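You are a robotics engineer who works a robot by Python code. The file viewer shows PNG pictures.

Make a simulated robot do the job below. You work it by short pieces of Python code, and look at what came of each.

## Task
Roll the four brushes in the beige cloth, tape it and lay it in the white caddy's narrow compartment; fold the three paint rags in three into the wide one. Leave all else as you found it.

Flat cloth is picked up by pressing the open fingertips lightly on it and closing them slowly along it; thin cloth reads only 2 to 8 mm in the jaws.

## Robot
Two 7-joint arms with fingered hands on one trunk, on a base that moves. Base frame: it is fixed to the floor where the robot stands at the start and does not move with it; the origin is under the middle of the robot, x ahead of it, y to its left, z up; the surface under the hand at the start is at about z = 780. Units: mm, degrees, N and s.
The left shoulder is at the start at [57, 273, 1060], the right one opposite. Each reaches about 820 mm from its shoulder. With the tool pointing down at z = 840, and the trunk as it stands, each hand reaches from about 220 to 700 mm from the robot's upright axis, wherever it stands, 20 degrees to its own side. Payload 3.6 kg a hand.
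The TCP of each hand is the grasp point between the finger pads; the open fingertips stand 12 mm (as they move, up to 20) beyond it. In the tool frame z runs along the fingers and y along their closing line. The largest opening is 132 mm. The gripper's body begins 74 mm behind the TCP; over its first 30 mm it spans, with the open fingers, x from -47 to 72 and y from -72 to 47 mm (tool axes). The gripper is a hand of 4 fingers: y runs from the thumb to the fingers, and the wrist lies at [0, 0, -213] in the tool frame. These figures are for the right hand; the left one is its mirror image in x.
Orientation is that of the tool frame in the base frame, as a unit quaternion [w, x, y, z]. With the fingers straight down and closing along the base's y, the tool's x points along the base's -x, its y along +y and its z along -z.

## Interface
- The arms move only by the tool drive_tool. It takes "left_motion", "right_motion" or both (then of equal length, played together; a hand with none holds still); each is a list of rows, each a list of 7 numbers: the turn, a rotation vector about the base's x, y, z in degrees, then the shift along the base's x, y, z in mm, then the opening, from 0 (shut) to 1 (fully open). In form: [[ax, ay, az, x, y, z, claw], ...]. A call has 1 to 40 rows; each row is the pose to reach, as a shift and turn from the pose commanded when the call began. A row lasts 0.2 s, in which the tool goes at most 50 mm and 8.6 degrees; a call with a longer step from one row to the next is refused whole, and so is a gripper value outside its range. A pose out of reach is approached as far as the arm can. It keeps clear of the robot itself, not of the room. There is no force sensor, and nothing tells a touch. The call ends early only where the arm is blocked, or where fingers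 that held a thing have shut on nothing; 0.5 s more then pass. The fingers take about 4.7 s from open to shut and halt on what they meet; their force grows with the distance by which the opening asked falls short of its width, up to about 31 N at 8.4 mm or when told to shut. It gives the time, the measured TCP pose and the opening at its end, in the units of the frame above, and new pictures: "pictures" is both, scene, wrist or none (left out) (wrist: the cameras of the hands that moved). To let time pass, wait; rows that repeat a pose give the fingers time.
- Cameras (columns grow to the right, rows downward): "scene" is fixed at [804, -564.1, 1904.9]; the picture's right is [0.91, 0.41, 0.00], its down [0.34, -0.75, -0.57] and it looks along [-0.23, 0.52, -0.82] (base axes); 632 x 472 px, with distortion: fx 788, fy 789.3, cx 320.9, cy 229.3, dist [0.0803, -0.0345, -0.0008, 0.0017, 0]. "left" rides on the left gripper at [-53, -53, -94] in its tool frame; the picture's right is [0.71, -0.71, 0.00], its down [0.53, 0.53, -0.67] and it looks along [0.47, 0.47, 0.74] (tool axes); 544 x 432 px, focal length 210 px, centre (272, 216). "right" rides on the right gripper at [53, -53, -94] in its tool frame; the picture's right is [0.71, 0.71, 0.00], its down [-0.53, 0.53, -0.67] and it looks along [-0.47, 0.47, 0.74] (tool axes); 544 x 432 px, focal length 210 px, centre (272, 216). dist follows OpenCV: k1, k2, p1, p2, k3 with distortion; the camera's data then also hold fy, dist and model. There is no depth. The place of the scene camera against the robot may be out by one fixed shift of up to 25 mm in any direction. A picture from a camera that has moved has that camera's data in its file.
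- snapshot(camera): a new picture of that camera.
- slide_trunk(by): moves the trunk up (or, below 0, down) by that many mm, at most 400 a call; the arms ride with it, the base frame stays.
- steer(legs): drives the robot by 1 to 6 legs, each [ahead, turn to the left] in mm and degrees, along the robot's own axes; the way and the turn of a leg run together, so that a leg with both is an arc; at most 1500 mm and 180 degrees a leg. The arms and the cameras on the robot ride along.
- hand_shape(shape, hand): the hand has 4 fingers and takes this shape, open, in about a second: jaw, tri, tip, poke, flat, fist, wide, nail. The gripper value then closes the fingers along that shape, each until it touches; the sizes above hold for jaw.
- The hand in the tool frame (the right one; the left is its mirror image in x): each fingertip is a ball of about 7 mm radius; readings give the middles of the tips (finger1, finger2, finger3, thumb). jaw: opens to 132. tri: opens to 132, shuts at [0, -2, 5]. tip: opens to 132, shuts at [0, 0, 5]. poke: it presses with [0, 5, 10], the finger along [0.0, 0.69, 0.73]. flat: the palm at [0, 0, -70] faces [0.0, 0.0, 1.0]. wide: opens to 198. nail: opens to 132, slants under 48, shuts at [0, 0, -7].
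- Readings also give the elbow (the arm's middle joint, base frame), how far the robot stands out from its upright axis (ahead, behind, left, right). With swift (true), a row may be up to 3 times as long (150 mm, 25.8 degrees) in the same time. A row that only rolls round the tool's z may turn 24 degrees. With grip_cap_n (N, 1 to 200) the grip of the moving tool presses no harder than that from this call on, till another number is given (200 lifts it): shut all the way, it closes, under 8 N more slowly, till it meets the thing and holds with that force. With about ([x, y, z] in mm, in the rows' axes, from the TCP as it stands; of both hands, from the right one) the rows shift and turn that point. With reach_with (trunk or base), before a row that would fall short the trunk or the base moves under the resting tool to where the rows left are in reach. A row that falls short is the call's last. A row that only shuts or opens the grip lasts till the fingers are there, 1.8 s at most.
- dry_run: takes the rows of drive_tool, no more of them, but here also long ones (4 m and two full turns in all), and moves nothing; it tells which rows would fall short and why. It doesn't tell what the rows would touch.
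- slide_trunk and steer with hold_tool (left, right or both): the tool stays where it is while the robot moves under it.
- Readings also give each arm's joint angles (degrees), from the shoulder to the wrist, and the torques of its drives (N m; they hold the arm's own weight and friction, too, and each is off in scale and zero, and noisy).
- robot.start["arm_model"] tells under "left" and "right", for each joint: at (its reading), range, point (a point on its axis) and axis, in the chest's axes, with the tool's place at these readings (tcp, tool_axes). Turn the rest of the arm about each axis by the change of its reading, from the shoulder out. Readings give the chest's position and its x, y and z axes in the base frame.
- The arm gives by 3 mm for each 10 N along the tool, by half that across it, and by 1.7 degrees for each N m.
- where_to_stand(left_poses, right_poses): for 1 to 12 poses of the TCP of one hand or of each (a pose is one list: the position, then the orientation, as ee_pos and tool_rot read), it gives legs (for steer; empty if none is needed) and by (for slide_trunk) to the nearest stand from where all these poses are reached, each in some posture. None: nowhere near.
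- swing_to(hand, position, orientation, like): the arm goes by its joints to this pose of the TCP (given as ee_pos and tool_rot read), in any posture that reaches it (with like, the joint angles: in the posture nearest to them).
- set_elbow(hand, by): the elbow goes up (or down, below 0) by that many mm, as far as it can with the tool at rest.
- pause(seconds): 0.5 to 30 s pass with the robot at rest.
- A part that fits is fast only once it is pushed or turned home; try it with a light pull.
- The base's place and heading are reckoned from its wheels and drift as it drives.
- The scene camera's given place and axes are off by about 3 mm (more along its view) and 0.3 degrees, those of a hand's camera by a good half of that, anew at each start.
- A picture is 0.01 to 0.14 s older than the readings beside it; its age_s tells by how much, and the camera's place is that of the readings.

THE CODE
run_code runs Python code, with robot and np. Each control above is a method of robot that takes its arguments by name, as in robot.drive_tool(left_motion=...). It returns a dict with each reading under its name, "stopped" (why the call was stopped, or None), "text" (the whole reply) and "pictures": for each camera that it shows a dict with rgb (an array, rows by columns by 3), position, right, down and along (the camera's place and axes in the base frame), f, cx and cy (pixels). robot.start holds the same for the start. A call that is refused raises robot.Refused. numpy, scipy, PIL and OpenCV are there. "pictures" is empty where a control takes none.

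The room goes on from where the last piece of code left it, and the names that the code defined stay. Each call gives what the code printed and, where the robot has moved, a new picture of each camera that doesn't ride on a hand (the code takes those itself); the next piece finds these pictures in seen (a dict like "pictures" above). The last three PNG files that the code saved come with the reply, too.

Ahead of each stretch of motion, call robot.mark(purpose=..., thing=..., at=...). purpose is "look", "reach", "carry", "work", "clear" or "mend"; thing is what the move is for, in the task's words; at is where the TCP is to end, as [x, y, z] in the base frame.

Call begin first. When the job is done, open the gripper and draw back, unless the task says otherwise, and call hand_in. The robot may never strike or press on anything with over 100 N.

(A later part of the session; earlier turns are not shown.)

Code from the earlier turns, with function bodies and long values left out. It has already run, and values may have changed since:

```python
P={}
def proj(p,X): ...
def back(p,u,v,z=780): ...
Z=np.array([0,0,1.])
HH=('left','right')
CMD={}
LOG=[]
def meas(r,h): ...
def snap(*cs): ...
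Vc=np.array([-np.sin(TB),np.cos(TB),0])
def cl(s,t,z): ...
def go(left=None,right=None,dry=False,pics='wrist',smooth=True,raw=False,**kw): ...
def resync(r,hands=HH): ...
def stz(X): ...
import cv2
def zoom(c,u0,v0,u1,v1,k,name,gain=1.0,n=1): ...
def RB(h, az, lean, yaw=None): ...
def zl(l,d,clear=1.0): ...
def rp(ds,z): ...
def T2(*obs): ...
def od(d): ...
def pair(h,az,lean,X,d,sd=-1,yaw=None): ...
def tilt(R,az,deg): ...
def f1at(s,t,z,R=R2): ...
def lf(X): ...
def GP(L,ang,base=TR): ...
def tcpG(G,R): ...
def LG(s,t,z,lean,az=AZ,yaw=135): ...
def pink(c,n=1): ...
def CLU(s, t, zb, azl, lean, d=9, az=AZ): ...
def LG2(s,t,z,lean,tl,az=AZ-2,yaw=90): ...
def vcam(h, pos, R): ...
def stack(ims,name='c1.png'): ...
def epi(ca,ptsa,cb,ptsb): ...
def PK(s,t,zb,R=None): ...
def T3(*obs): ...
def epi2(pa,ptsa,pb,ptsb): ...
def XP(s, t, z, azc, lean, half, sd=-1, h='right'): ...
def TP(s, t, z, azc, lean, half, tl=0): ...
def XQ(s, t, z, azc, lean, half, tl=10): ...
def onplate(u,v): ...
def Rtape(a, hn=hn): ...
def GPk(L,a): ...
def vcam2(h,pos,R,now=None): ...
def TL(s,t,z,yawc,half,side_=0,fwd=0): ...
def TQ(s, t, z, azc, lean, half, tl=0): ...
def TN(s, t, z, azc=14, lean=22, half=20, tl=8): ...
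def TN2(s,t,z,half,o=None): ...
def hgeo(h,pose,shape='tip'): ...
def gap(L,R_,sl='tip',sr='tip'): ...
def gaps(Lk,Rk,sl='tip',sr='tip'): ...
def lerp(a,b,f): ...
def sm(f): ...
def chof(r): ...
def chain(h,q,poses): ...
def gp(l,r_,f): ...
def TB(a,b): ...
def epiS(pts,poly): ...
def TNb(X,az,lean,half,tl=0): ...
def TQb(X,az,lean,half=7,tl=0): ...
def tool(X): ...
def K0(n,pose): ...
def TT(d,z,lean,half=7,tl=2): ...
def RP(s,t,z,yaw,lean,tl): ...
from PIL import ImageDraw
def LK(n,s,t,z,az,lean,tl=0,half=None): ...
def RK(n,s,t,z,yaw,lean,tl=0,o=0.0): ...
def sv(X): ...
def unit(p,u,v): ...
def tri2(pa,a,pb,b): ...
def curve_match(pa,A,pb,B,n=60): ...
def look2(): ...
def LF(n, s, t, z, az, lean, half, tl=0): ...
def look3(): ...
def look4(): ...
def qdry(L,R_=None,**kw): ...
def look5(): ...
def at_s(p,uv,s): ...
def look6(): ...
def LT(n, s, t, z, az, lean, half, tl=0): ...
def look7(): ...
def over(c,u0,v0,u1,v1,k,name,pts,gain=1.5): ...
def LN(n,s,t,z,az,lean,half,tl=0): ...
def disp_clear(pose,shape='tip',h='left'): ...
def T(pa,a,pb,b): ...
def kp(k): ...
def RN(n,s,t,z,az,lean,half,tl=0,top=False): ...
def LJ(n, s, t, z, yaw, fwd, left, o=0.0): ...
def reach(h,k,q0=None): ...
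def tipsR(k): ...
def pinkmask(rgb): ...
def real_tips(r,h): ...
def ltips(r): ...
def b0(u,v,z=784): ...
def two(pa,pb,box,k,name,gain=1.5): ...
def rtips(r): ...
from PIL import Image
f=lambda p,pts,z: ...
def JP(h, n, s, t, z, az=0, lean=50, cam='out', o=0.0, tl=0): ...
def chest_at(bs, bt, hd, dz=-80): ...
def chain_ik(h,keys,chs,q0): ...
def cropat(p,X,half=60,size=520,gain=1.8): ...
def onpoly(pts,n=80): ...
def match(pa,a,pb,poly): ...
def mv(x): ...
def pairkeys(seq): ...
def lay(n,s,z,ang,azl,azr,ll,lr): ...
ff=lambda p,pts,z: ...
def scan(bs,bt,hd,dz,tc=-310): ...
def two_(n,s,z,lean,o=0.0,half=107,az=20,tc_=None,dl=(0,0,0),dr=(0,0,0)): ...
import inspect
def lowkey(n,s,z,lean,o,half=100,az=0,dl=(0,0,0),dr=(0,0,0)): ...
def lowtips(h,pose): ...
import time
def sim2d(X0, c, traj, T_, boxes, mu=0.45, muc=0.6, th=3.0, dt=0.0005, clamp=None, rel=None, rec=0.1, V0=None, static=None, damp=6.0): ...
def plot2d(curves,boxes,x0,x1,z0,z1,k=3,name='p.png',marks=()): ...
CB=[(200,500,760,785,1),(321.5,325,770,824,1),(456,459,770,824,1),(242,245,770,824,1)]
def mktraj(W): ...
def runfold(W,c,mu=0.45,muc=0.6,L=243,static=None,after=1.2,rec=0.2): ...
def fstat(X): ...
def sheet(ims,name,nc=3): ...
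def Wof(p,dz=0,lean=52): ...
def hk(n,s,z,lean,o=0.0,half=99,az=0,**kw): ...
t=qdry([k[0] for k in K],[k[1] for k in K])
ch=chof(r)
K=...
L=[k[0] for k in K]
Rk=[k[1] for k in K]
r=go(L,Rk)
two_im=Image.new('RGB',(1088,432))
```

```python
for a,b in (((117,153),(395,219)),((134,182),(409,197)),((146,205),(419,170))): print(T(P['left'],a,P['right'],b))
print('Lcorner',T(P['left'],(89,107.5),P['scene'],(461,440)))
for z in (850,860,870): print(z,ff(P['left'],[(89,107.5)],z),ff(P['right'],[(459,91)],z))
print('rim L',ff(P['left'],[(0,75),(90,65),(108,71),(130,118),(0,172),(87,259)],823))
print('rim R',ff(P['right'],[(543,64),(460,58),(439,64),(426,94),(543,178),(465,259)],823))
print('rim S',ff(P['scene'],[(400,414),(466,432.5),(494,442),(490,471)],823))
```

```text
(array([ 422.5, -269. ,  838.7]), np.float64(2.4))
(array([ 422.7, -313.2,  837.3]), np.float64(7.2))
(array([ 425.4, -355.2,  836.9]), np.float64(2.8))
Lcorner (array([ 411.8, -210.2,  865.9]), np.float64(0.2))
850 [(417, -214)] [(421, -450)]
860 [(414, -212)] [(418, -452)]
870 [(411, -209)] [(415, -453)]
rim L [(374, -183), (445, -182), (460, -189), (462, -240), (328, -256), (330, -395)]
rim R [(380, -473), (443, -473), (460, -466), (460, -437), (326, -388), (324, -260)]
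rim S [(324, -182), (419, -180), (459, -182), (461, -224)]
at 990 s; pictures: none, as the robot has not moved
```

```python
def onS(p,u,v,s):
    o=sv(p['position']); q=sv(back(p,u,v,700.)); k=(s-o[0])/(q[0]-o[0]); return np.round(o+k*(q-o),0)
def onT(p,u,v,t):
    o=sv(p['position']); q=sv(back(p,u,v,700.)); k=(t-o[1])/(q[1]-o[1]); return np.round(o+k*(q-o),0)
print(np.round(sv(P['left']['position'])),np.round(sv(P['right']['position'])))
for z in (840,860):
    print(z,ff(P['left'],[(89,107.5),(96,116),(117,153),(134,182),(146,205)],z),ff(P['right'],[(459,91),(456,97),(434,137),(419,170),(409,197),(395,219)],z))
def vplane(p,s,t0=-170,t1=-480,z0=780,z1=1110,k=2):
    ts=np.arange(t0,t1,-1/k); zs=np.arange(z1,z0,-1/k); Zz,Tt=np.meshgrid(zs,ts,indexing='ij')
    X=cl(s,0,0)[None,None]+Tt[...,None]*Vc+Zz[...,None]*Z
    uv=np.nan_to_num(proj(p,X),nan=-1000).astype(np.float32); I=Image.fromarray(cv2.remap(p['rgb'],uv[...,0],uv[...,1],cv2.INTER_CUBIC)); d=ImageDraw.Draw(I,'RGBA')
    for z in range(z0,z1,20): d.line([(0,(z1-z)*k),(I.width,(z1-z)*k)],fill=(255,255,255,50)); d.text((0,(z1-z)*k),str(z),fill='yellow')
    for t in range(-180,t1,-20): d.line([((t0-t)*k,0),((t0-t)*k,I.height)],fill=(255,255,255,50)); d.text(((t0-t)*k,0),str(t),fill='yellow')
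    return I
snap()
sheet([vplane(P['left'],424),vplane(P['right'],424)],'a.png',2)
```

```text
[ 331. -152. 1140.] [ 333. -499. 1139.]
840 [(420, -216), (422, -225), (423, -269), (426, -312), (426, -353)] [(424, -448), (424, -443), (425, -400), (423, -357), (418, -316), (421, -270)]
860 [(414, -212), (416, -220), (417, -261), (419, -302), (420, -340)] [(418, -452), (418, -446), (419, -407), (417, -366), (412, -328), (415, -286)]
at 990 s; pictures: a.png
```

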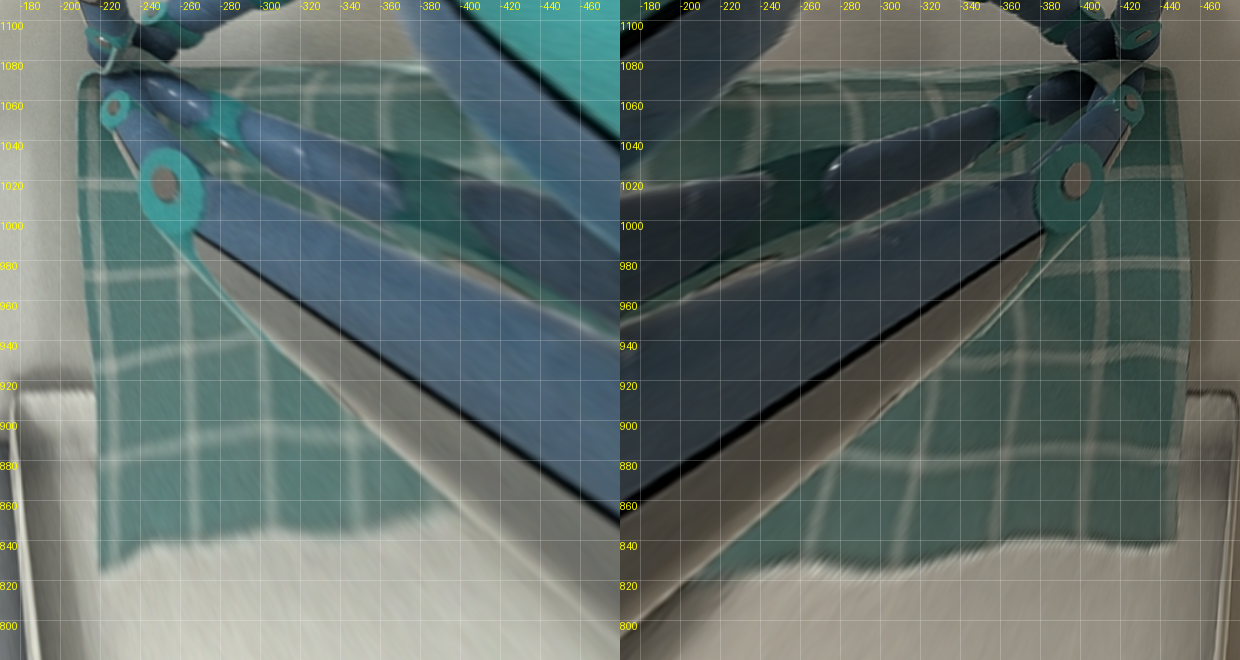

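```python
print(ff(P['scene'],[(182.7,375),(207.3,382.7),(232.7,391),(256.7,400),(282.7,407.3),(306.7,410.7)],784))
print(ff(P['scene'],[(209,378),(207.3,382.7),(200,407.7),(190,433.3),(181,459.3)],784))
```

```text
[(-10, -205), (31, -205), (73, -206), (112, -209), (154, -208), (190, -203)]
[(31, -197), (31, -205), (36, -245), (37, -286), (39, -325)]
at 990 s; pictures: none, as the robot has not moved
```

```python
for a,b in (((134,182),(395,219)),((146,205),(409,197))): print(T(P['left'],a,P['right'],b))
time.sleep(2)
snap()
sheet([zoom('left',60,80,280,270,4,None),zoom('right',264,80,484,270,4,None,1.4)],'a.png',2)
sheet([vplane(P['left'],416),vplane(P['right'],416)],'b.png',2)
```

```text
(array([ 413.4, -294.6,  872.4]), np.float64(3.9))
(array([ 413.1, -333. ,  869.5]), np.float64(6.6))
at 990 s; pictures: a.png, b.png
```

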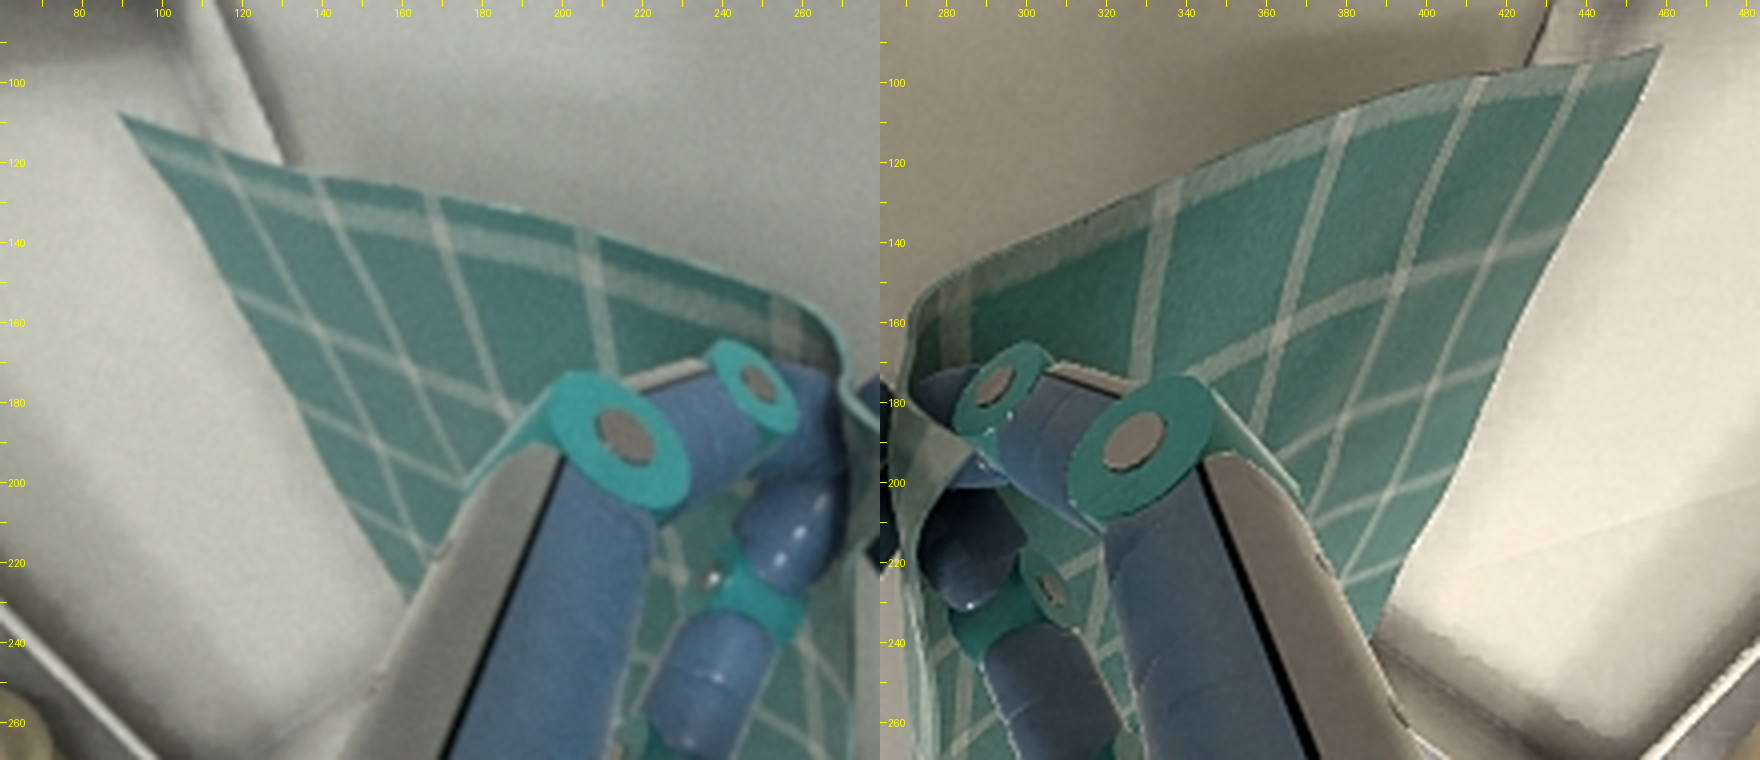

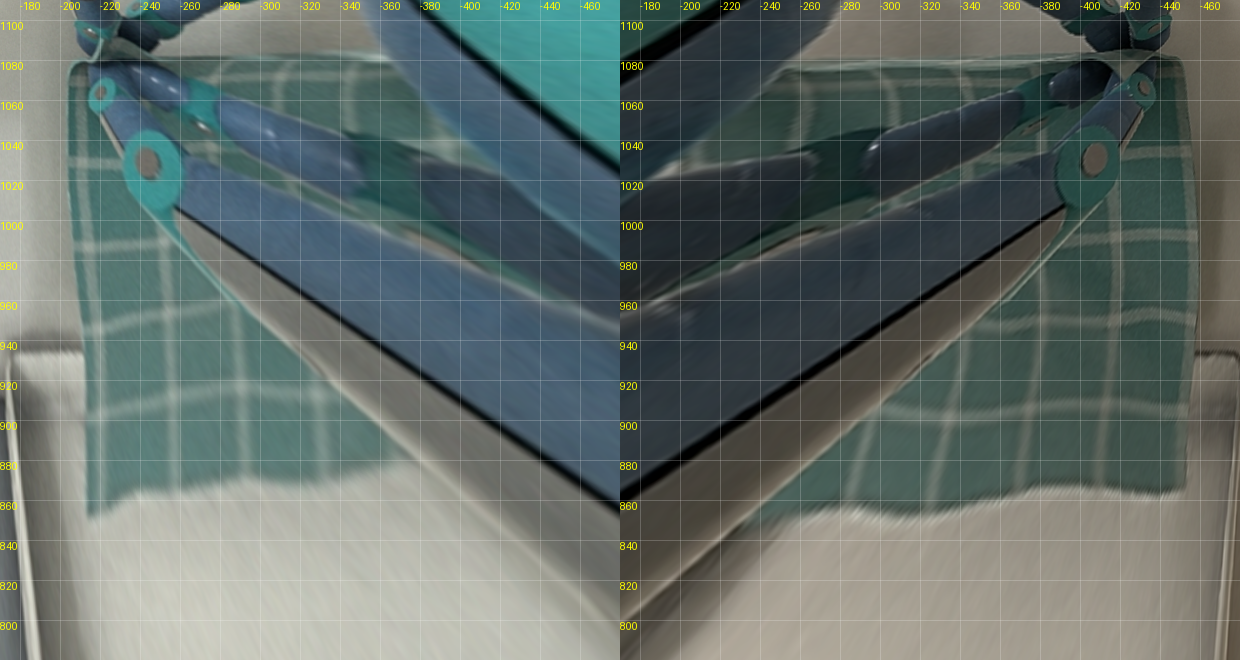

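```python
src=inspect.getsource(sim2d).replace("M=kb*(a+0.006","M=kb*(a-sim2d.a0+0.006")
exec(src); sim2d.a0=0.0
def runfold(W,c,mu=0.45,muc=0.6,L=241,static=None,after=1.2,rec=0.2,curl=0,ni=3):
    sim2d.ds=ds=L/30; tr=mktraj(W); p,d=tr(0); a0=np.zeros(29); a0[-6:]=np.radians(curl)/6; sim2d.a0=a0
    X=[p-(ni-i)*ds*d for i in range(ni+1)]; ang=np.arctan2(d[0],-d[1])
    for i in range(30-ni):
        X.append(X[-1]+ds*np.array([np.sin(ang),-np.cos(ang)])*1); ang*=0.5
    Te=W[-1][0]
    return sim2d(np.array(X),c,tr,Te+after,CB,mu,muc,clamp=[(ni-1,-ds),(ni,0)],rel=Te,rec=rec,static=static)
o=runfold([(0,412,1083.5,55),(1.5,412,1083.5,55)],18,after=0,curl=-12); print(o[-1][-1],o[-1][:,0].max())
def wrong(W,c,mu,curl):
    X=runfold(W,c,mu,after=0,curl=curl)[-1]; return X[-1,0]<X[-8:,0].max()-1
t0=time.time()
for name,seg in (('slow',[(0,418,1004),(0.6,384,994),(1.2,366,960)]),('fast',[(0,420,1008),(0.4,376,992),(0.9,362,958)]),('fast2',[(0,422,1012),(0.2,402,1006),(0.4,376,994),(0.6,366,982),(1.0,360,955)]),('fast3',[(0,424,1008),(0.2,398,1004),(0.4,372,996),(0.6,360,984),(1.0,358,955)])):
    out=[]
    for dz in (-5,0,5):
        W=[(0,seg[0][1],seg[0][2]+3+dz,55)]+[(0.8+t,s,z+3+dz,55) for t,s,z in seg]
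        out.append(''.join('x' if wrong(W,c,mu,cu) else '.' for c,mu,cu in ((15,.4,-20),(22,.4,-20),(15,.8,-20),(22,.8,-20),(20,.6,-8))))
    print(name,out)
print(time.time()-t0)
```

```text
[413.0168951  860.66340358] 414.57706502397787
slow ['.....', '.....', '.....']
fast ['.....', '.....', '.....']
fast2 ['.....', '.....', '.....']
fast3 ['.....', '.....', '.....']
36.31035614013672
at 990 s; pictures: none, as the robot has not moved
```

```python
exec(inspect.getsource(sim2d).replace("ks=6e5","ks=1.5e6") if False else src.replace("ks=6e5","ks=1.5e6")); 
def runfold(W,c,mu=0.45,muc=0.6,L=241,static=None,after=1.2,rec=0.2,curl=0,ni=3,off=(3,4)):
    # off: the cloth leaves round the lower fingertip, a little ahead of the nip
    sim2d.ds=ds=L/30; W=[(t,s+off[0],z+off[1],l) for t,s,z,l in W]; tr=mktraj(W); p,d=tr(0); a0=np.zeros(29); a0[-6:]=np.radians(curl)/6; sim2d.a0=a0
    X=[p-(ni-i)*ds*d for i in range(ni+1)]; ang=np.arctan2(d[0],-d[1])*0.25
    for i in range(30-ni):
        X.append(X[-1]+ds*np.array([np.sin(ang),-np.cos(ang)])*1); ang*=0.25
    cp=[(ni-1,-ds),(ni,0)]
    X=sim2d(np.array(X),c,lambda t:(p,d),0.4,[],clamp=cp,damp=14)[-1]
    Te=W[-1][0]
    return sim2d(X,c,tr,Te+after,CB,mu,muc,clamp=cp,rel=Te,rec=rec,static=static,damp=3.0)
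for cu in (-20,20):
    o=runfold([(0,412,1083.5,55),(0.2,412,1083.5,55)],18,after=0,curl=cu); print(cu,o[-1][-1],o[-1][-7])
SEG=(('slow',[(0,418,1004),(0.6,384,994),(1.2,366,960)]),('fast',[(0,420,1008),(0.4,376,992),(0.9,362,958)]),('fast2',[(0,422,1012),(0.2,402,1006),(0.4,376,994),(0.6,366,982),(1.0,360,955)]),('fast3',[(0,424,1008),(0.2,398,1004),(0.4,372,996),(0.6,360,984),(1.0,358,955)]))
for name,seg in SEG:
    out=[]
    for dz in (-4,0,5):
        W=[(t,s,z+dz,55) for t,s,z in seg]
        out.append(''.join('x' if wrong(W,c,mu,cu) else '.' for c,mu,cu in ((15,.4,-20),(22,.4,-20),(22,.8,-20),(15,.4,20),(22,.4,20),(22,.8,20))))
    print(name,out)
```

```text
-20 [415.95370445 868.46088268] [417.89699372 916.71232872]
20 [419.08894252 868.47249611] [417.03505169 916.71230579]
slow ['.xx...', '......', '.xx...']
fast ['......', '......', '......']
fast2 ['......', '......', '......']
fast3 ['......', '......', '......']
at 990 s; pictures: none, as the robot has not moved
```

```python
def Wof(p,dz=0,lean=55):
    sC,zC,sC2,zC2,sD,zD,sD2,zD2,sE,zE=p
    return [(t,s,z+dz,l) for t,s,z,l in [(0,420,1012,lean),(0.2,400,1006,lean),(0.4,376,994,lean),(0.6,364,980,lean),(1.2,sC,zC,lean),(1.6,sC2,zC2,lean),(2.8,sD,zD,lean),(3.2,sD2,zD2,lean),(4.2,sE,zE,45),(4.5,sE,zE,45)]]
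t0=time.time();ims=[]
for p0 in ([355,948,362,922,432,850,428,834,372,824],[352,946,360,920,434,846,426,830,378,822],[357,952,364,926,430,848,424,832,374,826]):
  for c,mu in ((14,0.4),(18,0.6),(22,0.4)):
    o=runfold(Wof(p0),c,mu); print(c,fstat(o[-1])); ims.append(plot2d(o[::2]+[o[-1]],CB,300,480,775,900,2.2,None))
sheet(ims,'a.png'); print(time.time()-t0)
```

```text
14 {'hem': 405, 'folds': [(64, 341), (161, 427)], 'end': 353, 'top': 799}
18 {'hem': 413, 'folds': [(72, 349), (169, 440)], 'end': 377, 'top': 802}
22 {'hem': 413, 'folds': [(64, 352), (185, 455)], 'end': 409, 'top': 809}
14 {'hem': 405, 'folds': [(72, 340), (169, 430)], 'end': 360, 'top': 798}
18 {'hem': 413, 'folds': [(72, 347), (177, 438)], 'end': 377, 'top': 802}
22 {'hem': 413, 'folds': [(64, 351), (185, 455)], 'end': 410, 'top': 808}
14 {'hem': 405, 'folds': [(64, 341), (161, 428)], 'end': 355, 'top': 799}
18 {'hem': 413, 'folds': [(72, 347), (177, 438)], 'end': 377, 'top': 802}
22 {'hem': 413, 'folds': [(64, 351), (185, 455)], 'end': 412, 'top': 807}
20.892021417617798
at 990 s; pictures: a.png
```

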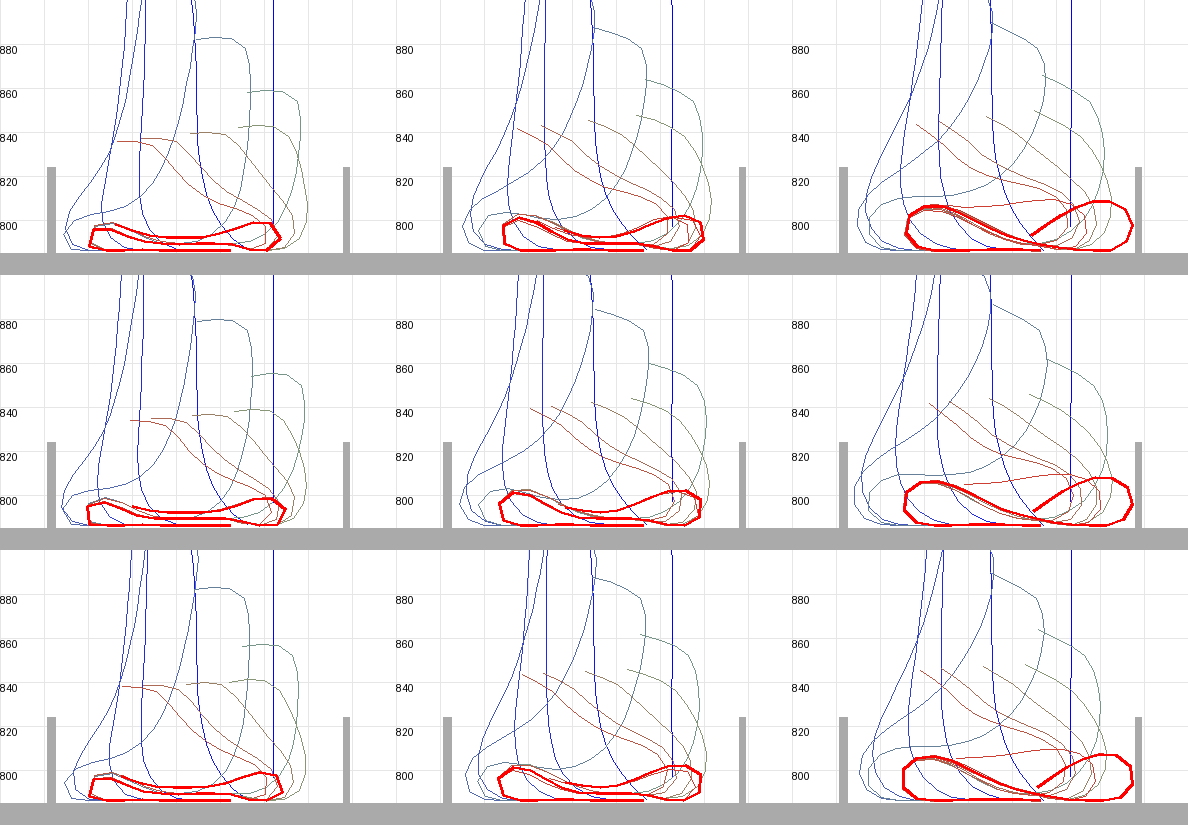

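```python
tc=-323
K=[hk(3,428,1072,55)]
L=[k[0] for k in K]; Rk=[k[1] for k in K]
t=qdry(L,Rk); print(t[:60]); assert t.startswith('every')
robot.mark(purpose='carry',thing='green paint rag',at=list(map(float,L[-1][1]-np.array([0,0,60]))))
r=go(L,Rk,pics='none')
r=robot.slide_trunk(by=-60); LOG.append(r); print(r['stopped'])
for h in HH:
    p,R_=meas(r,h); print(h,np.round(sv(p+R_.apply([0,0,5])),1),np.round((R_*CMD[h][1].inv()).as_rotvec(degrees=True),1),r[h+'_width'])
print(r['trunk travel left (down, up)'],r['chest position'])
snap()
def lr(name='a.png',box=(0,0,544,432),k=1.5,gl=1.0,gr=1.3):
    u0,v0,u1,v1=box
    a=np.clip(P['left']['rgb'][v0:v1,u0:u1]*gl,0,255).astype('uint8'); b=np.clip(P['right']['rgb'][v0:v1,544-u1:544-u0]*gr,0,255).astype('uint8')
    I=Image.fromarray(np.concatenate([a,b],1)); I.resize((int(I.width*k),int(I.height*k)),Image.LANCZOS).save(name)
lr()
```

```text
every row is in reach
left fingertips at the last pose, as n
t 990.7 stopped None
left pos [ 860.6 -169.7 1075.3] d [-0.2 -0.2  0.4] rot err [ 0.   0.  -0.1] w 7.0 q [ 91.  21. -69.  44.  45. -55. -80.] tq [17.14, 5.31, 3.4, 0.11, -0.42, 0.17, 0.23]
   tips [[-7.7, 0.2, 5.6], [0.3, 7.3, 4.5], [8.2, -0.1, 4.8], [-0.1, -9.4, 5.6]]
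right pos [ 883.2 -366.  1074.5] d [ 0.3  0.3 -0.4] rot err [ 0.2 -0.1 -0.1] w 7.8 q [ 88.  18. -57.  41.  39. -55. -88.] tq [21.09, 7.07, 2.38, 1.91, -0.36, 0.22, 0.1]
   tips [[7.3, 0.6, 3.9], [0.5, 8.0, 3.0], [-6.1, 0.1, 2.9], [-0.5, -10.0, 4.8]]
None
left [ 427.5 -224.4 1014. ] [ 0.2 -0.1  0.1] 7.0
right [ 428.4 -422.4 1012.7] [ 0.2 -0.1 -0.3] 7.8
[-376.0, 299.0] [112.5, -340.8, 1098.5]
at 992 s; pictures: scene, a.png
```

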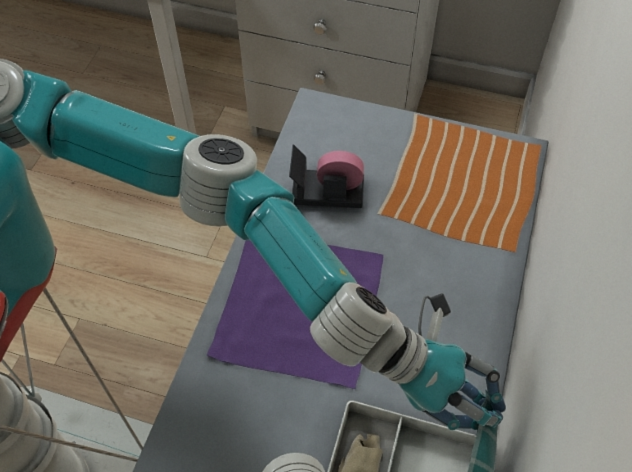

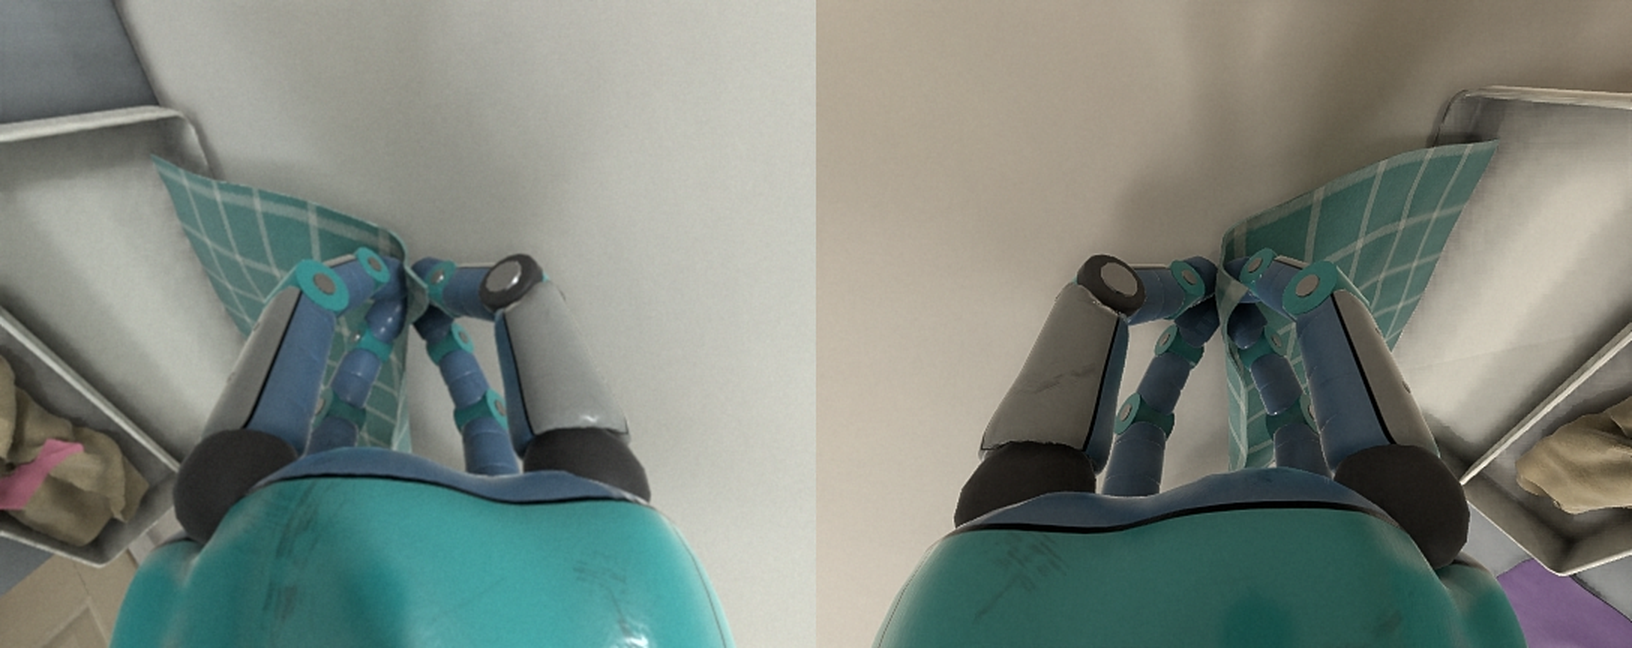

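```python
resync(r); snap()
sheet([zoom('left',60,80,280,270,4,None),zoom('right',264,80,484,270,4,None,1.4)],'a.png',2)
def Wof(p,dz=0,lean=55):
    sC,zC,sC2,zC2,sD,zD,sD2,zD2,sE,zE=p
    return [(t,s,z+dz,l) for t,s,z,l in [(0,428,1012,lean),(0.2,410,1005,lean),(0.4,386,993,lean),(0.6,370,978,lean),(1.2,sC,zC,lean),(1.6,sC2,zC2,lean),(2.8,sD,zD,lean),(3.2,sD2,zD2,lean),(4.2,sE,zE,45),(4.5,sE,zE,45)]]
ims=[]
for p0 in ([354,942,360,916,428,848,422,832,364,824],[350,940,356,914,424,850,418,834,360,824]):
  for c,mu in ((14,0.4),(18,0.6),(22,0.4)):
    o=runfold(Wof(p0),c,mu); print(c,fstat(o[-1])); ims.append(plot2d(o[::2]+[o[-1]],CB,300,480,775,900,2.2,None))
sheet(ims,'b.png')
```

```text
14 {'hem': 417, 'folds': [(80, 343), (161, 417)], 'end': 340, 'top': 801}
18 {'hem': 426, 'folds': [(80, 351), (161, 421)], 'end': 344, 'top': 807}
22 {'hem': 427, 'folds': [(72, 356), (161, 424)], 'end': 349, 'top': 811}
14 {'hem': 417, 'folds': [(80, 340), (153, 411)], 'end': 334, 'top': 801}
18 {'hem': 426, 'folds': [(80, 349), (161, 417)], 'end': 340, 'top': 807}
22 {'hem': 427, 'folds': [(80, 353), (161, 420)], 'end': 344, 'top': 811}
at 993 s; pictures: a.png, b.png
```

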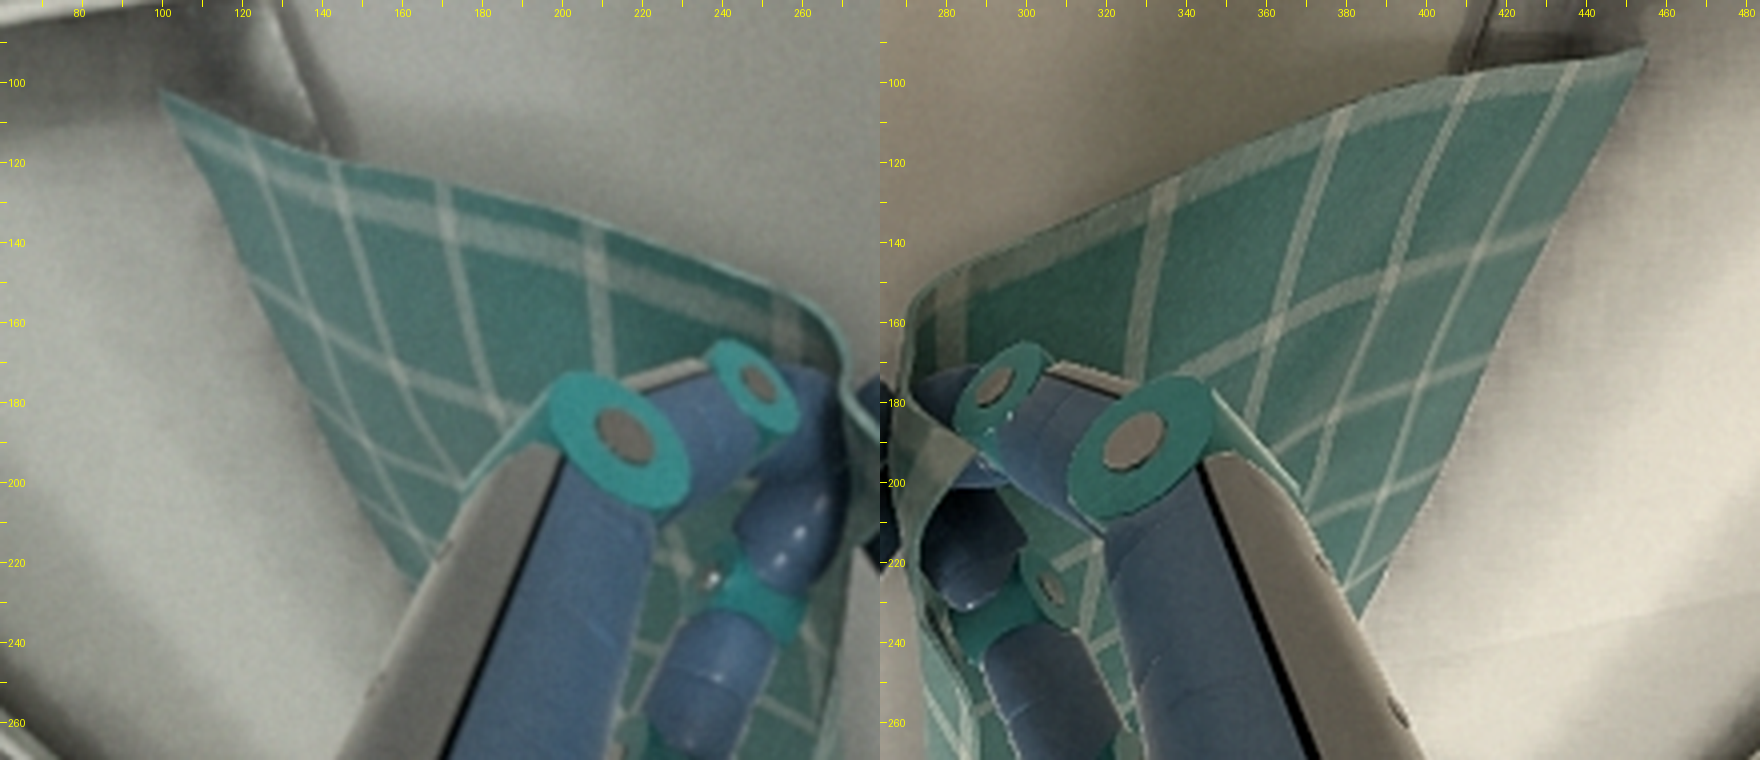

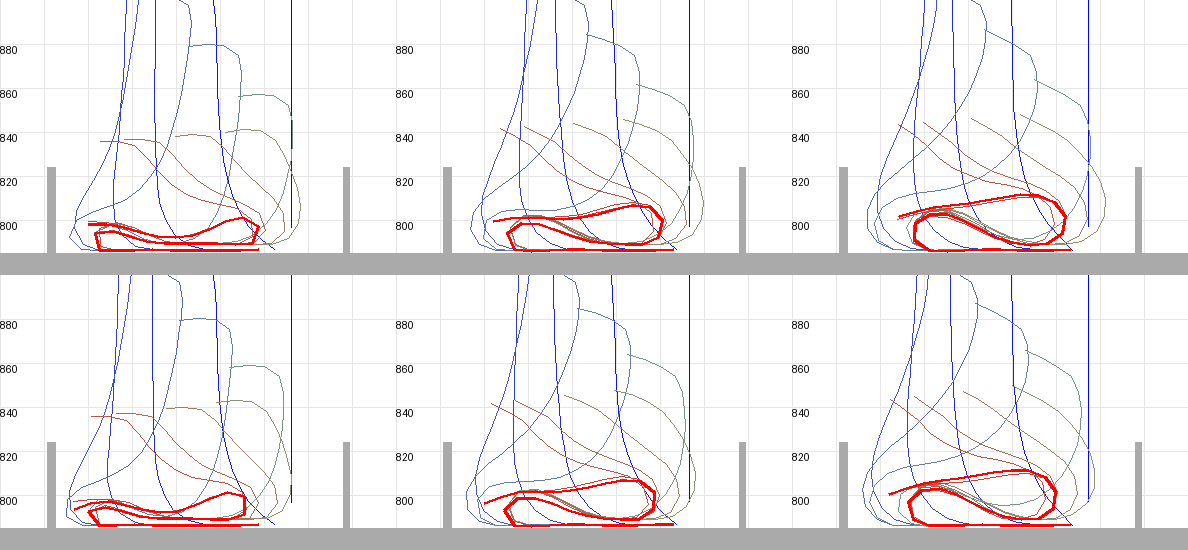

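```python
K=[hk(1,410,1005,55),hk(1,386,993,55),hk(1,370,978,55),hk(3,354,942,55),hk(2,359,917,55)]
L=[k[0] for k in K]; Rk=[k[1] for k in K]
robot.mark(purpose='work',thing='green paint rag',at=list(map(float,L[-1][1])))
r=go(L,Rk,smooth=False)
snap(); lr()
```

```text
t 995.1 stopped None
left pos [ 792.7 -177.   917.7] d [ 0.4  0.2 -2.2] rot err [ 0.1  0.  -0.3] w 7.0 q [ 71.  25. -56.  74.  21. -68. -71.] tq [15.55, 4.05, 4.7, 2.04, -0.49, 0.12, 0.19]
   tips [[-7.7, 0.2, 5.6], [0.3, 7.3, 4.5], [8.2, -0.1, 4.8], [-0.1, -9.4, 5.6]]
right pos [ 814.8 -373.9  918.3] d [ 0.5  0.1 -1.6] rot err [-0.   0.4  0.1] w 7.8 q [ 68.  23. -50.  72.  19. -67. -77.] tq [19.07, 5.21, 3.51, 2.93, -0.4, 0.23, -0.02]
   tips [[7.3, 0.6, 3.9], [0.5, 8.0, 3.0], [-6.1, 0.1, 2.9], [-0.5, -10.0, 4.8]]
at 995 s; pictures: scene, a.png
```

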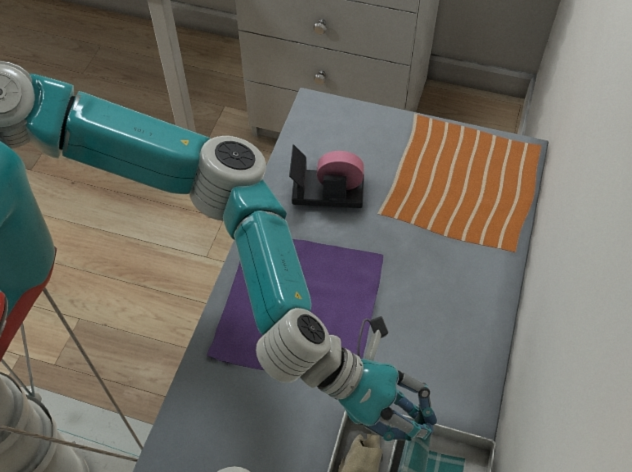

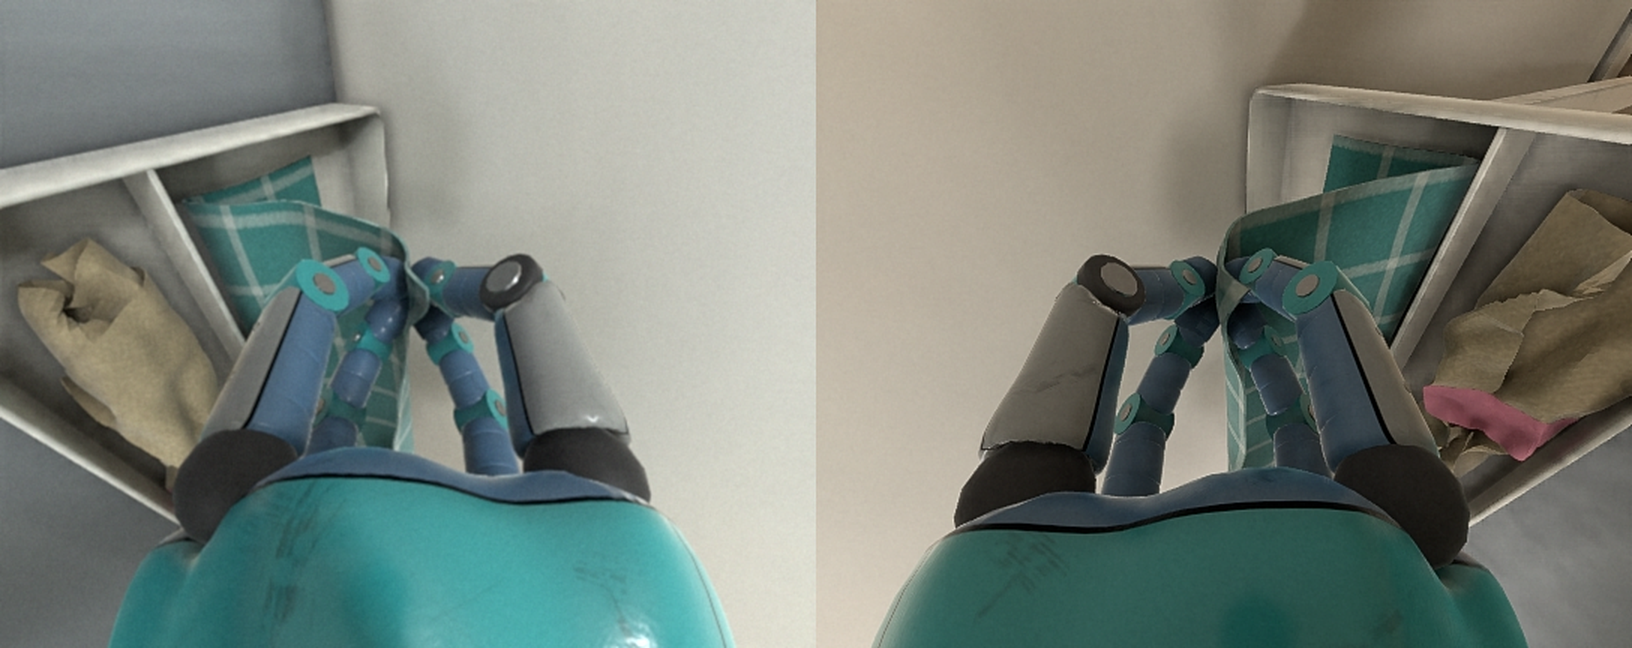

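```python
sheet([zoom('left',100,70,280,220,5,None),zoom('right',264,70,464,220,5,None,1.5)],'a.png',2)
print(ff(P['left'],[(207,104),(213,135)],787),ff(P['right'],[(345,90),(338,128)],787))
for z in (795,805): print(ff(P['left'],[(125,134)],z),ff(P['right'],[(440,107)],z))
print('rim L',ff(P['left'],[(100,114),(160,228),(253,76),(259,145)],823),'rim R',ff(P['right'],[(457,88),(387,230),(291,64),(287,135)],823))
```

```text
[(430, -205), (430, -236)] [(423, -451), (422, -416)]
[(344, -206)] [(339, -456)]
[(340, -203)] [(335, -458)]
rim L [(326, -184), (327, -273), (460, -183), (464, -251)] rim R [(326, -472), (324, -369), (460, -469), (461, -405)]
at 995 s; pictures: a.png
```

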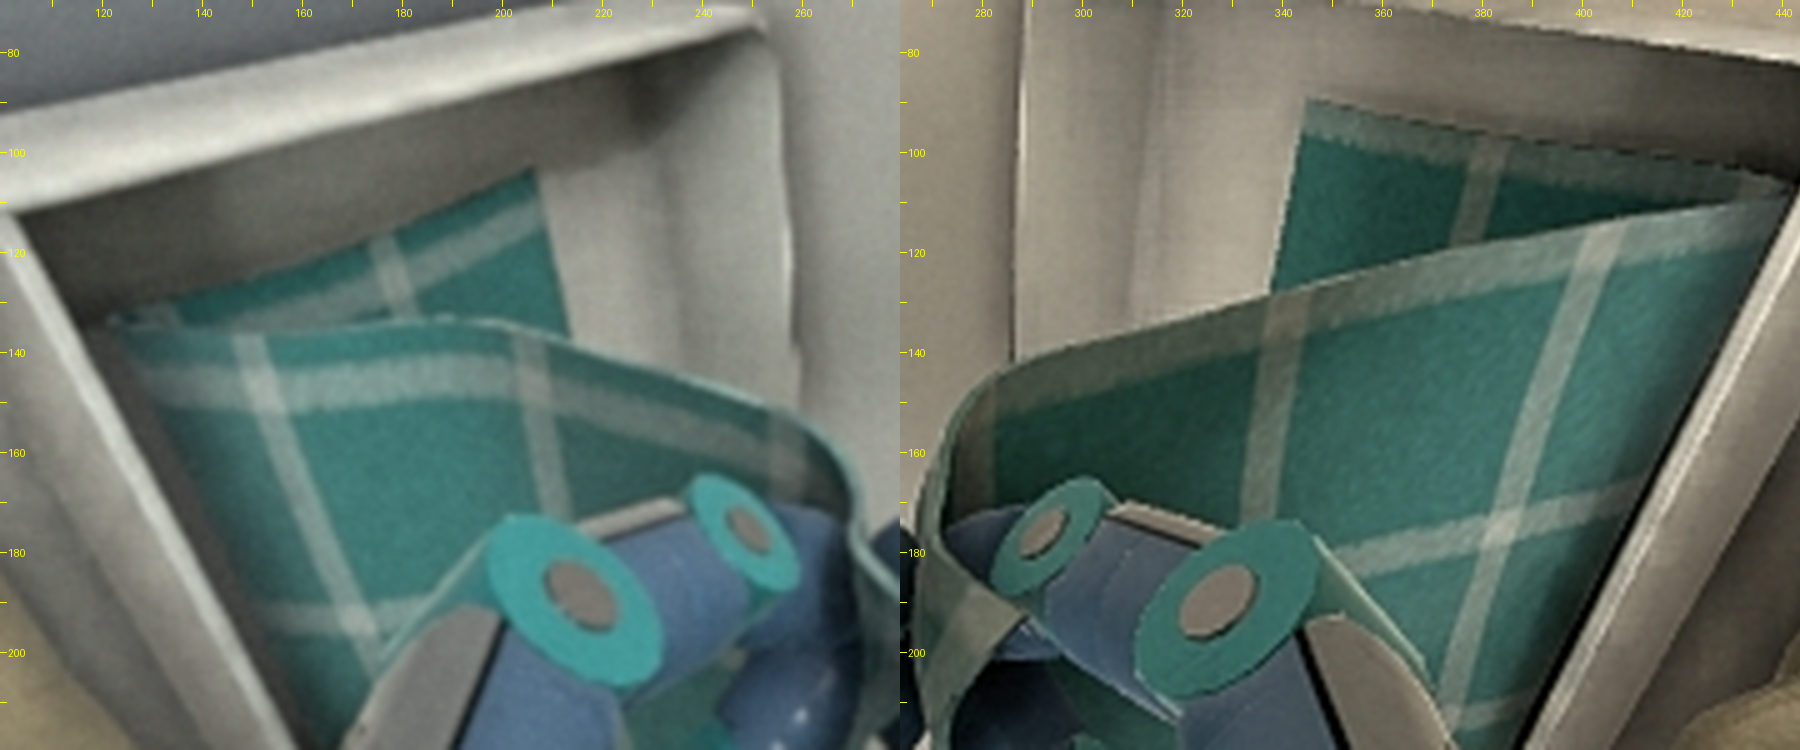

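```python
K=[hk(6,428,850,55),hk(2,422,835,55)]
L=[k[0] for k in K]; Rk=[k[1] for k in K]
t=qdry(L,Rk,smooth=False); print(t[:200]); assert t.startswith('every')
for h,k in (('left',L[-1]),('right',Rk[-1])):
    X,rad=hgeo(h,kp(k),'jaw'); S=np.array([sv(x) for x in X]); lo=S[:,2]-rad
    m=lo<835; print(h,np.round(np.c_[S[m][:,:2],lo[m]]).astype(int).tolist()[::3])
robot.mark(purpose='work',thing='green paint rag',at=list(map(float,L[-1][1])))
r=go(L,Rk,smooth=False)
snap(); lr()
```

```text
every row is in reach
left fingertips at the last pose, as now bent (base frame): [[856.0, -164.0, 829.0], [856.0, -175.0, 830.0], [863.0, -175.0, 838.0], [863.0, -162.0, 838.0]]
right fingertips at t
left [[354, -254, 833], [367, -253, 827], [386, -245, 824], [398, -240, 823], [408, -234, 823], [418, -229, 824], [423, -231, 834], [360, -192, 827], [373, -198, 826], [392, -206, 823], [402, -210, 823], [412, -216, 823]]
right [[354, -392, 833], [367, -393, 827], [386, -401, 824], [398, -406, 823], [408, -412, 823], [418, -417, 824], [354, -452, 833], [367, -451, 827], [386, -443, 824], [398, -438, 823], [408, -432, 823], [418, -427, 824]]
t 997.7 stopped None
left pos [ 855.3 -169.5  835.6] d [ 0.4  0.7 -2.3] rot err [-0.2  0.2 -0.3] w 7.0 q [ 73.  11. -58.  36.  20. -43. -76.] tq [16.74, 3.6, 2.37, 2.06, -0.33, 0.19, 0.15]
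   tips [[-7.7, 0.2, 5.6], [0.3, 7.3, 4.5], [8.2, -0.1, 4.8], [-0.1, -9.4, 5.6]]
right pos [ 876.9 -366.3  836. ] d [-0.1  0.7 -1.9] rot err [-0.   0.4  0.1] w 7.8 q [ 73.   8. -52.  31.  19. -40. -82.] tq [20.31, 4.91, 1.02, 2.71, -0.21, 0.19, 0.03]
   tips [[7.3, 0.6, 3.9], [0.5, 8.0, 3.0], [-6.1, 0.1, 2.9], [-0.5, -10.0, 4.8]]
at 998 s; pictures: scene, a.png
```

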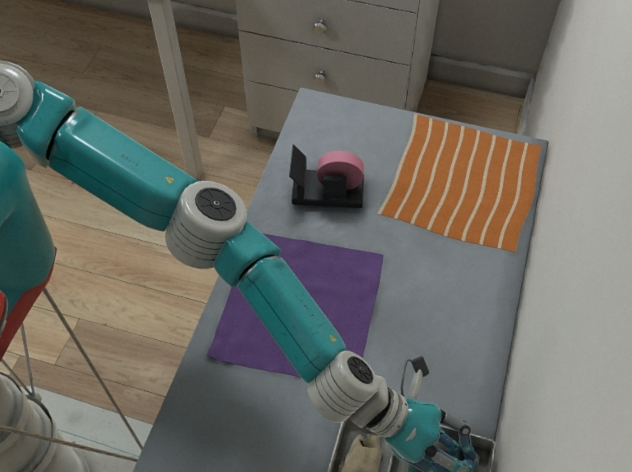

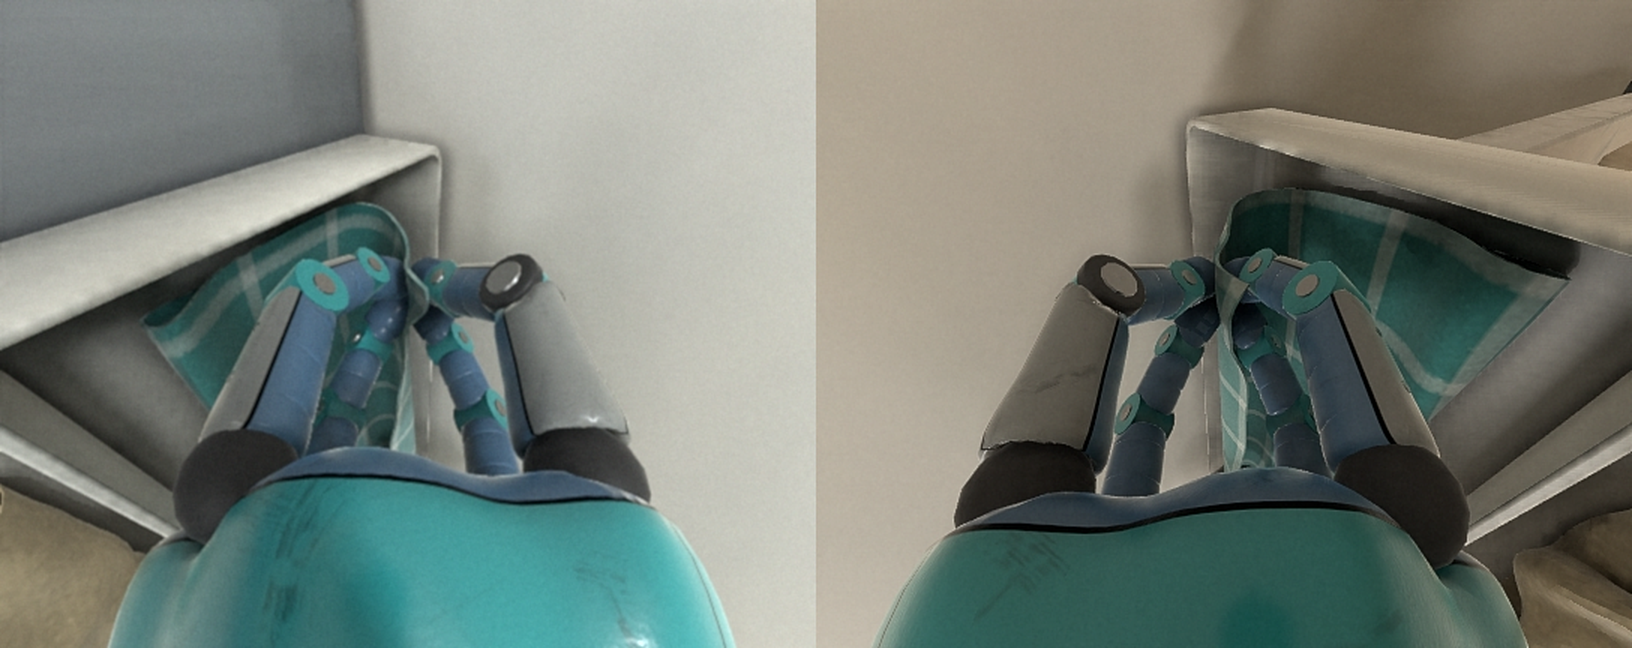

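```python
for z in (790,796): print(ff(P['left'],[(95,215),(138,272)],z),ff(P['right'],[(501,184),(412,277)],z))
print(onT(P['left'],245,137,-203),onT(P['left'],265,150,-203),onT(P['right'],305,127,-450),onT(P['right'],280,138,-450))
def cadclr(h,pose):
    X,rad=hgeo(h,pose,'jaw'); S=np.array([sv(x) for x in X]); out=[]
    for nm,(s0,s1,t0,t1,z1) in dict(div=(322,328,-473,-181,824),near=(241,247,-473,-181,824),left=(241,462,-185,-179,824),right=(241,462,-475,-469,824),roll=(255,315,-455,-200,832),wall=(457,600,-900,900,2000)).items():
        D=np.c_[S[:,0]-np.clip(S[:,0],s0,s1),S[:,1]-np.clip(S[:,1],t0,t1),np.maximum(S[:,2]-z1,0)]; out.append((nm,int(round((np.linalg.norm(D,axis=1)-rad).min()))))
    return out
for k in (hk(1,366,828,40),hk(1,366,828,32),hk(1,366,828,32,0.15),hk(1,366,828,26,0.15),hk(1,345,848,32,0.2)):
    print(cadclr('left',kp(k[0])),cadclr('right',kp(k[1])))
K=[hk(6,366,830,32)]
print(qdry([k[0] for k in K],[k[1] for k in K])[:200])
```

```text
[(353, -207), (353, -250)] [(347, -455), (350, -392)]
[(352, -204), (352, -244)] [(347, -457), (349, -398)]
Traceback (most recent call last):
  File "code519", line 2, in <module>
    print(onT(P['left'],245,137,-203),onT(P['left'],265,150,-203),onT(P['right'],305,127,-450),onT(P['right'],280,138,-450))
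          ~~~^^^^^^^^^^^^^^^^^^^^^^^^
  File "code508", line 4, in onT
    o=sv(p['position']); q=sv(back(p,u,v,700.)); k=(t-o[1])/(q[1]-o[1]); return np.round(o+k*(q-o),0)
                                                                                              ~^~
TypeError: unsupported operand type(s) for -: 'tuple' and 'tuple'
at 998 s; pictures: none, as the robot has not moved
```

```python
def onT(p,u,v,t):
    o=np.array(sv(p['position'])); q=np.array(sv(np.array(p['position'])+100*(np.array(p['along'])+(u-p['cx'])/p['f']*np.array(p['right'])+(v-p['cy'])/p['f']*np.array(p['down'])))); k=(t-o[1])/(q[1]-o[1]); return np.round(o+k*(q-o),0)
print(onT(P['left'],245,137,-203),onT(P['left'],265,150,-203),onT(P['right'],305,127,-450),onT(P['right'],280,138,-450))
def cadclr(h,pose):
    X,rad=hgeo(h,pose,'jaw'); S=np.array([sv(x) for x in X]); out=[]
    for nm,(s0,s1,t0,t1,z1) in dict(div=(322,328,-473,-181,824),near=(241,247,-473,-181,824),left=(241,462,-185,-179,824),right=(241,462,-475,-469,824),roll=(255,315,-455,-200,832),wall=(457,600,-900,900,2000)).items():
        D=np.c_[S[:,0]-np.clip(S[:,0],s0,s1),S[:,1]-np.clip(S[:,1],t0,t1),np.maximum(S[:,2]-z1,0)]; out.append((nm,int(round((np.linalg.norm(D,axis=1)-rad).min()))))
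    return out
for k in (hk(1,366,828,40),hk(1,366,828,32),hk(1,366,828,32,0.15),hk(1,366,828,26,0.15),hk(1,345,848,32,0.2)):
    print(cadclr('left',kp(k[0])),cadclr('right',kp(k[1])))
K=[hk(6,366,830,32)]
print(qdry([k[0] for k in K],[k[1] for k in K])[:200])
```

```text
[ 446. -203.  794.] [ 438. -203.  817.] [ 437. -450.  799.] [ 433. -450.  821.]
[('div', 3), ('near', 52), ('left', 11), ('right', 203), ('roll', 0), ('wall', 80)] [('div', 3), ('near', 52), ('left', 195), ('right', 16), ('roll', 0), ('wall', 80)]
[('div', 7), ('near', 60), ('left', 15), ('right', 204), ('roll', 7), ('wall', 77)] [('div', 7), ('near', 60), ('left', 196), ('right', 21), ('roll', 7), ('wall', 77)]
[('div', 3), ('near', 57), ('left', 10), ('right', 201), ('roll', 4), ('wall', 73)] [('div', 3), ('near', 57), ('left', 193), ('right', 16), ('roll', 4), ('wall', 73)]
[('div', 6), ('near', 63), ('left', 11), ('right', 202), ('roll', 8), ('wall', 70)] [('div', 6), ('near', 63), ('left', 194), ('right', 18), ('roll', 8), ('wall', 70)]
[('div', 10), ('near', 53), ('left', 21), ('right', 204), ('roll', 8), ('wall', 92)] [('div', 10), ('near', 53), ('left', 196), ('right', 27), ('roll', 8), ('wall', 92)]
every row is in reach
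left fingertips at the last pose, as now bent (base frame): [[799.0, -170.0, 825.0], [800.0, -181.0, 826.0], [809.0, -181.0, 832.0], [809.0, -169.0, 832.0]]
right fingertips at t
at 998 s; pictures: scene
```

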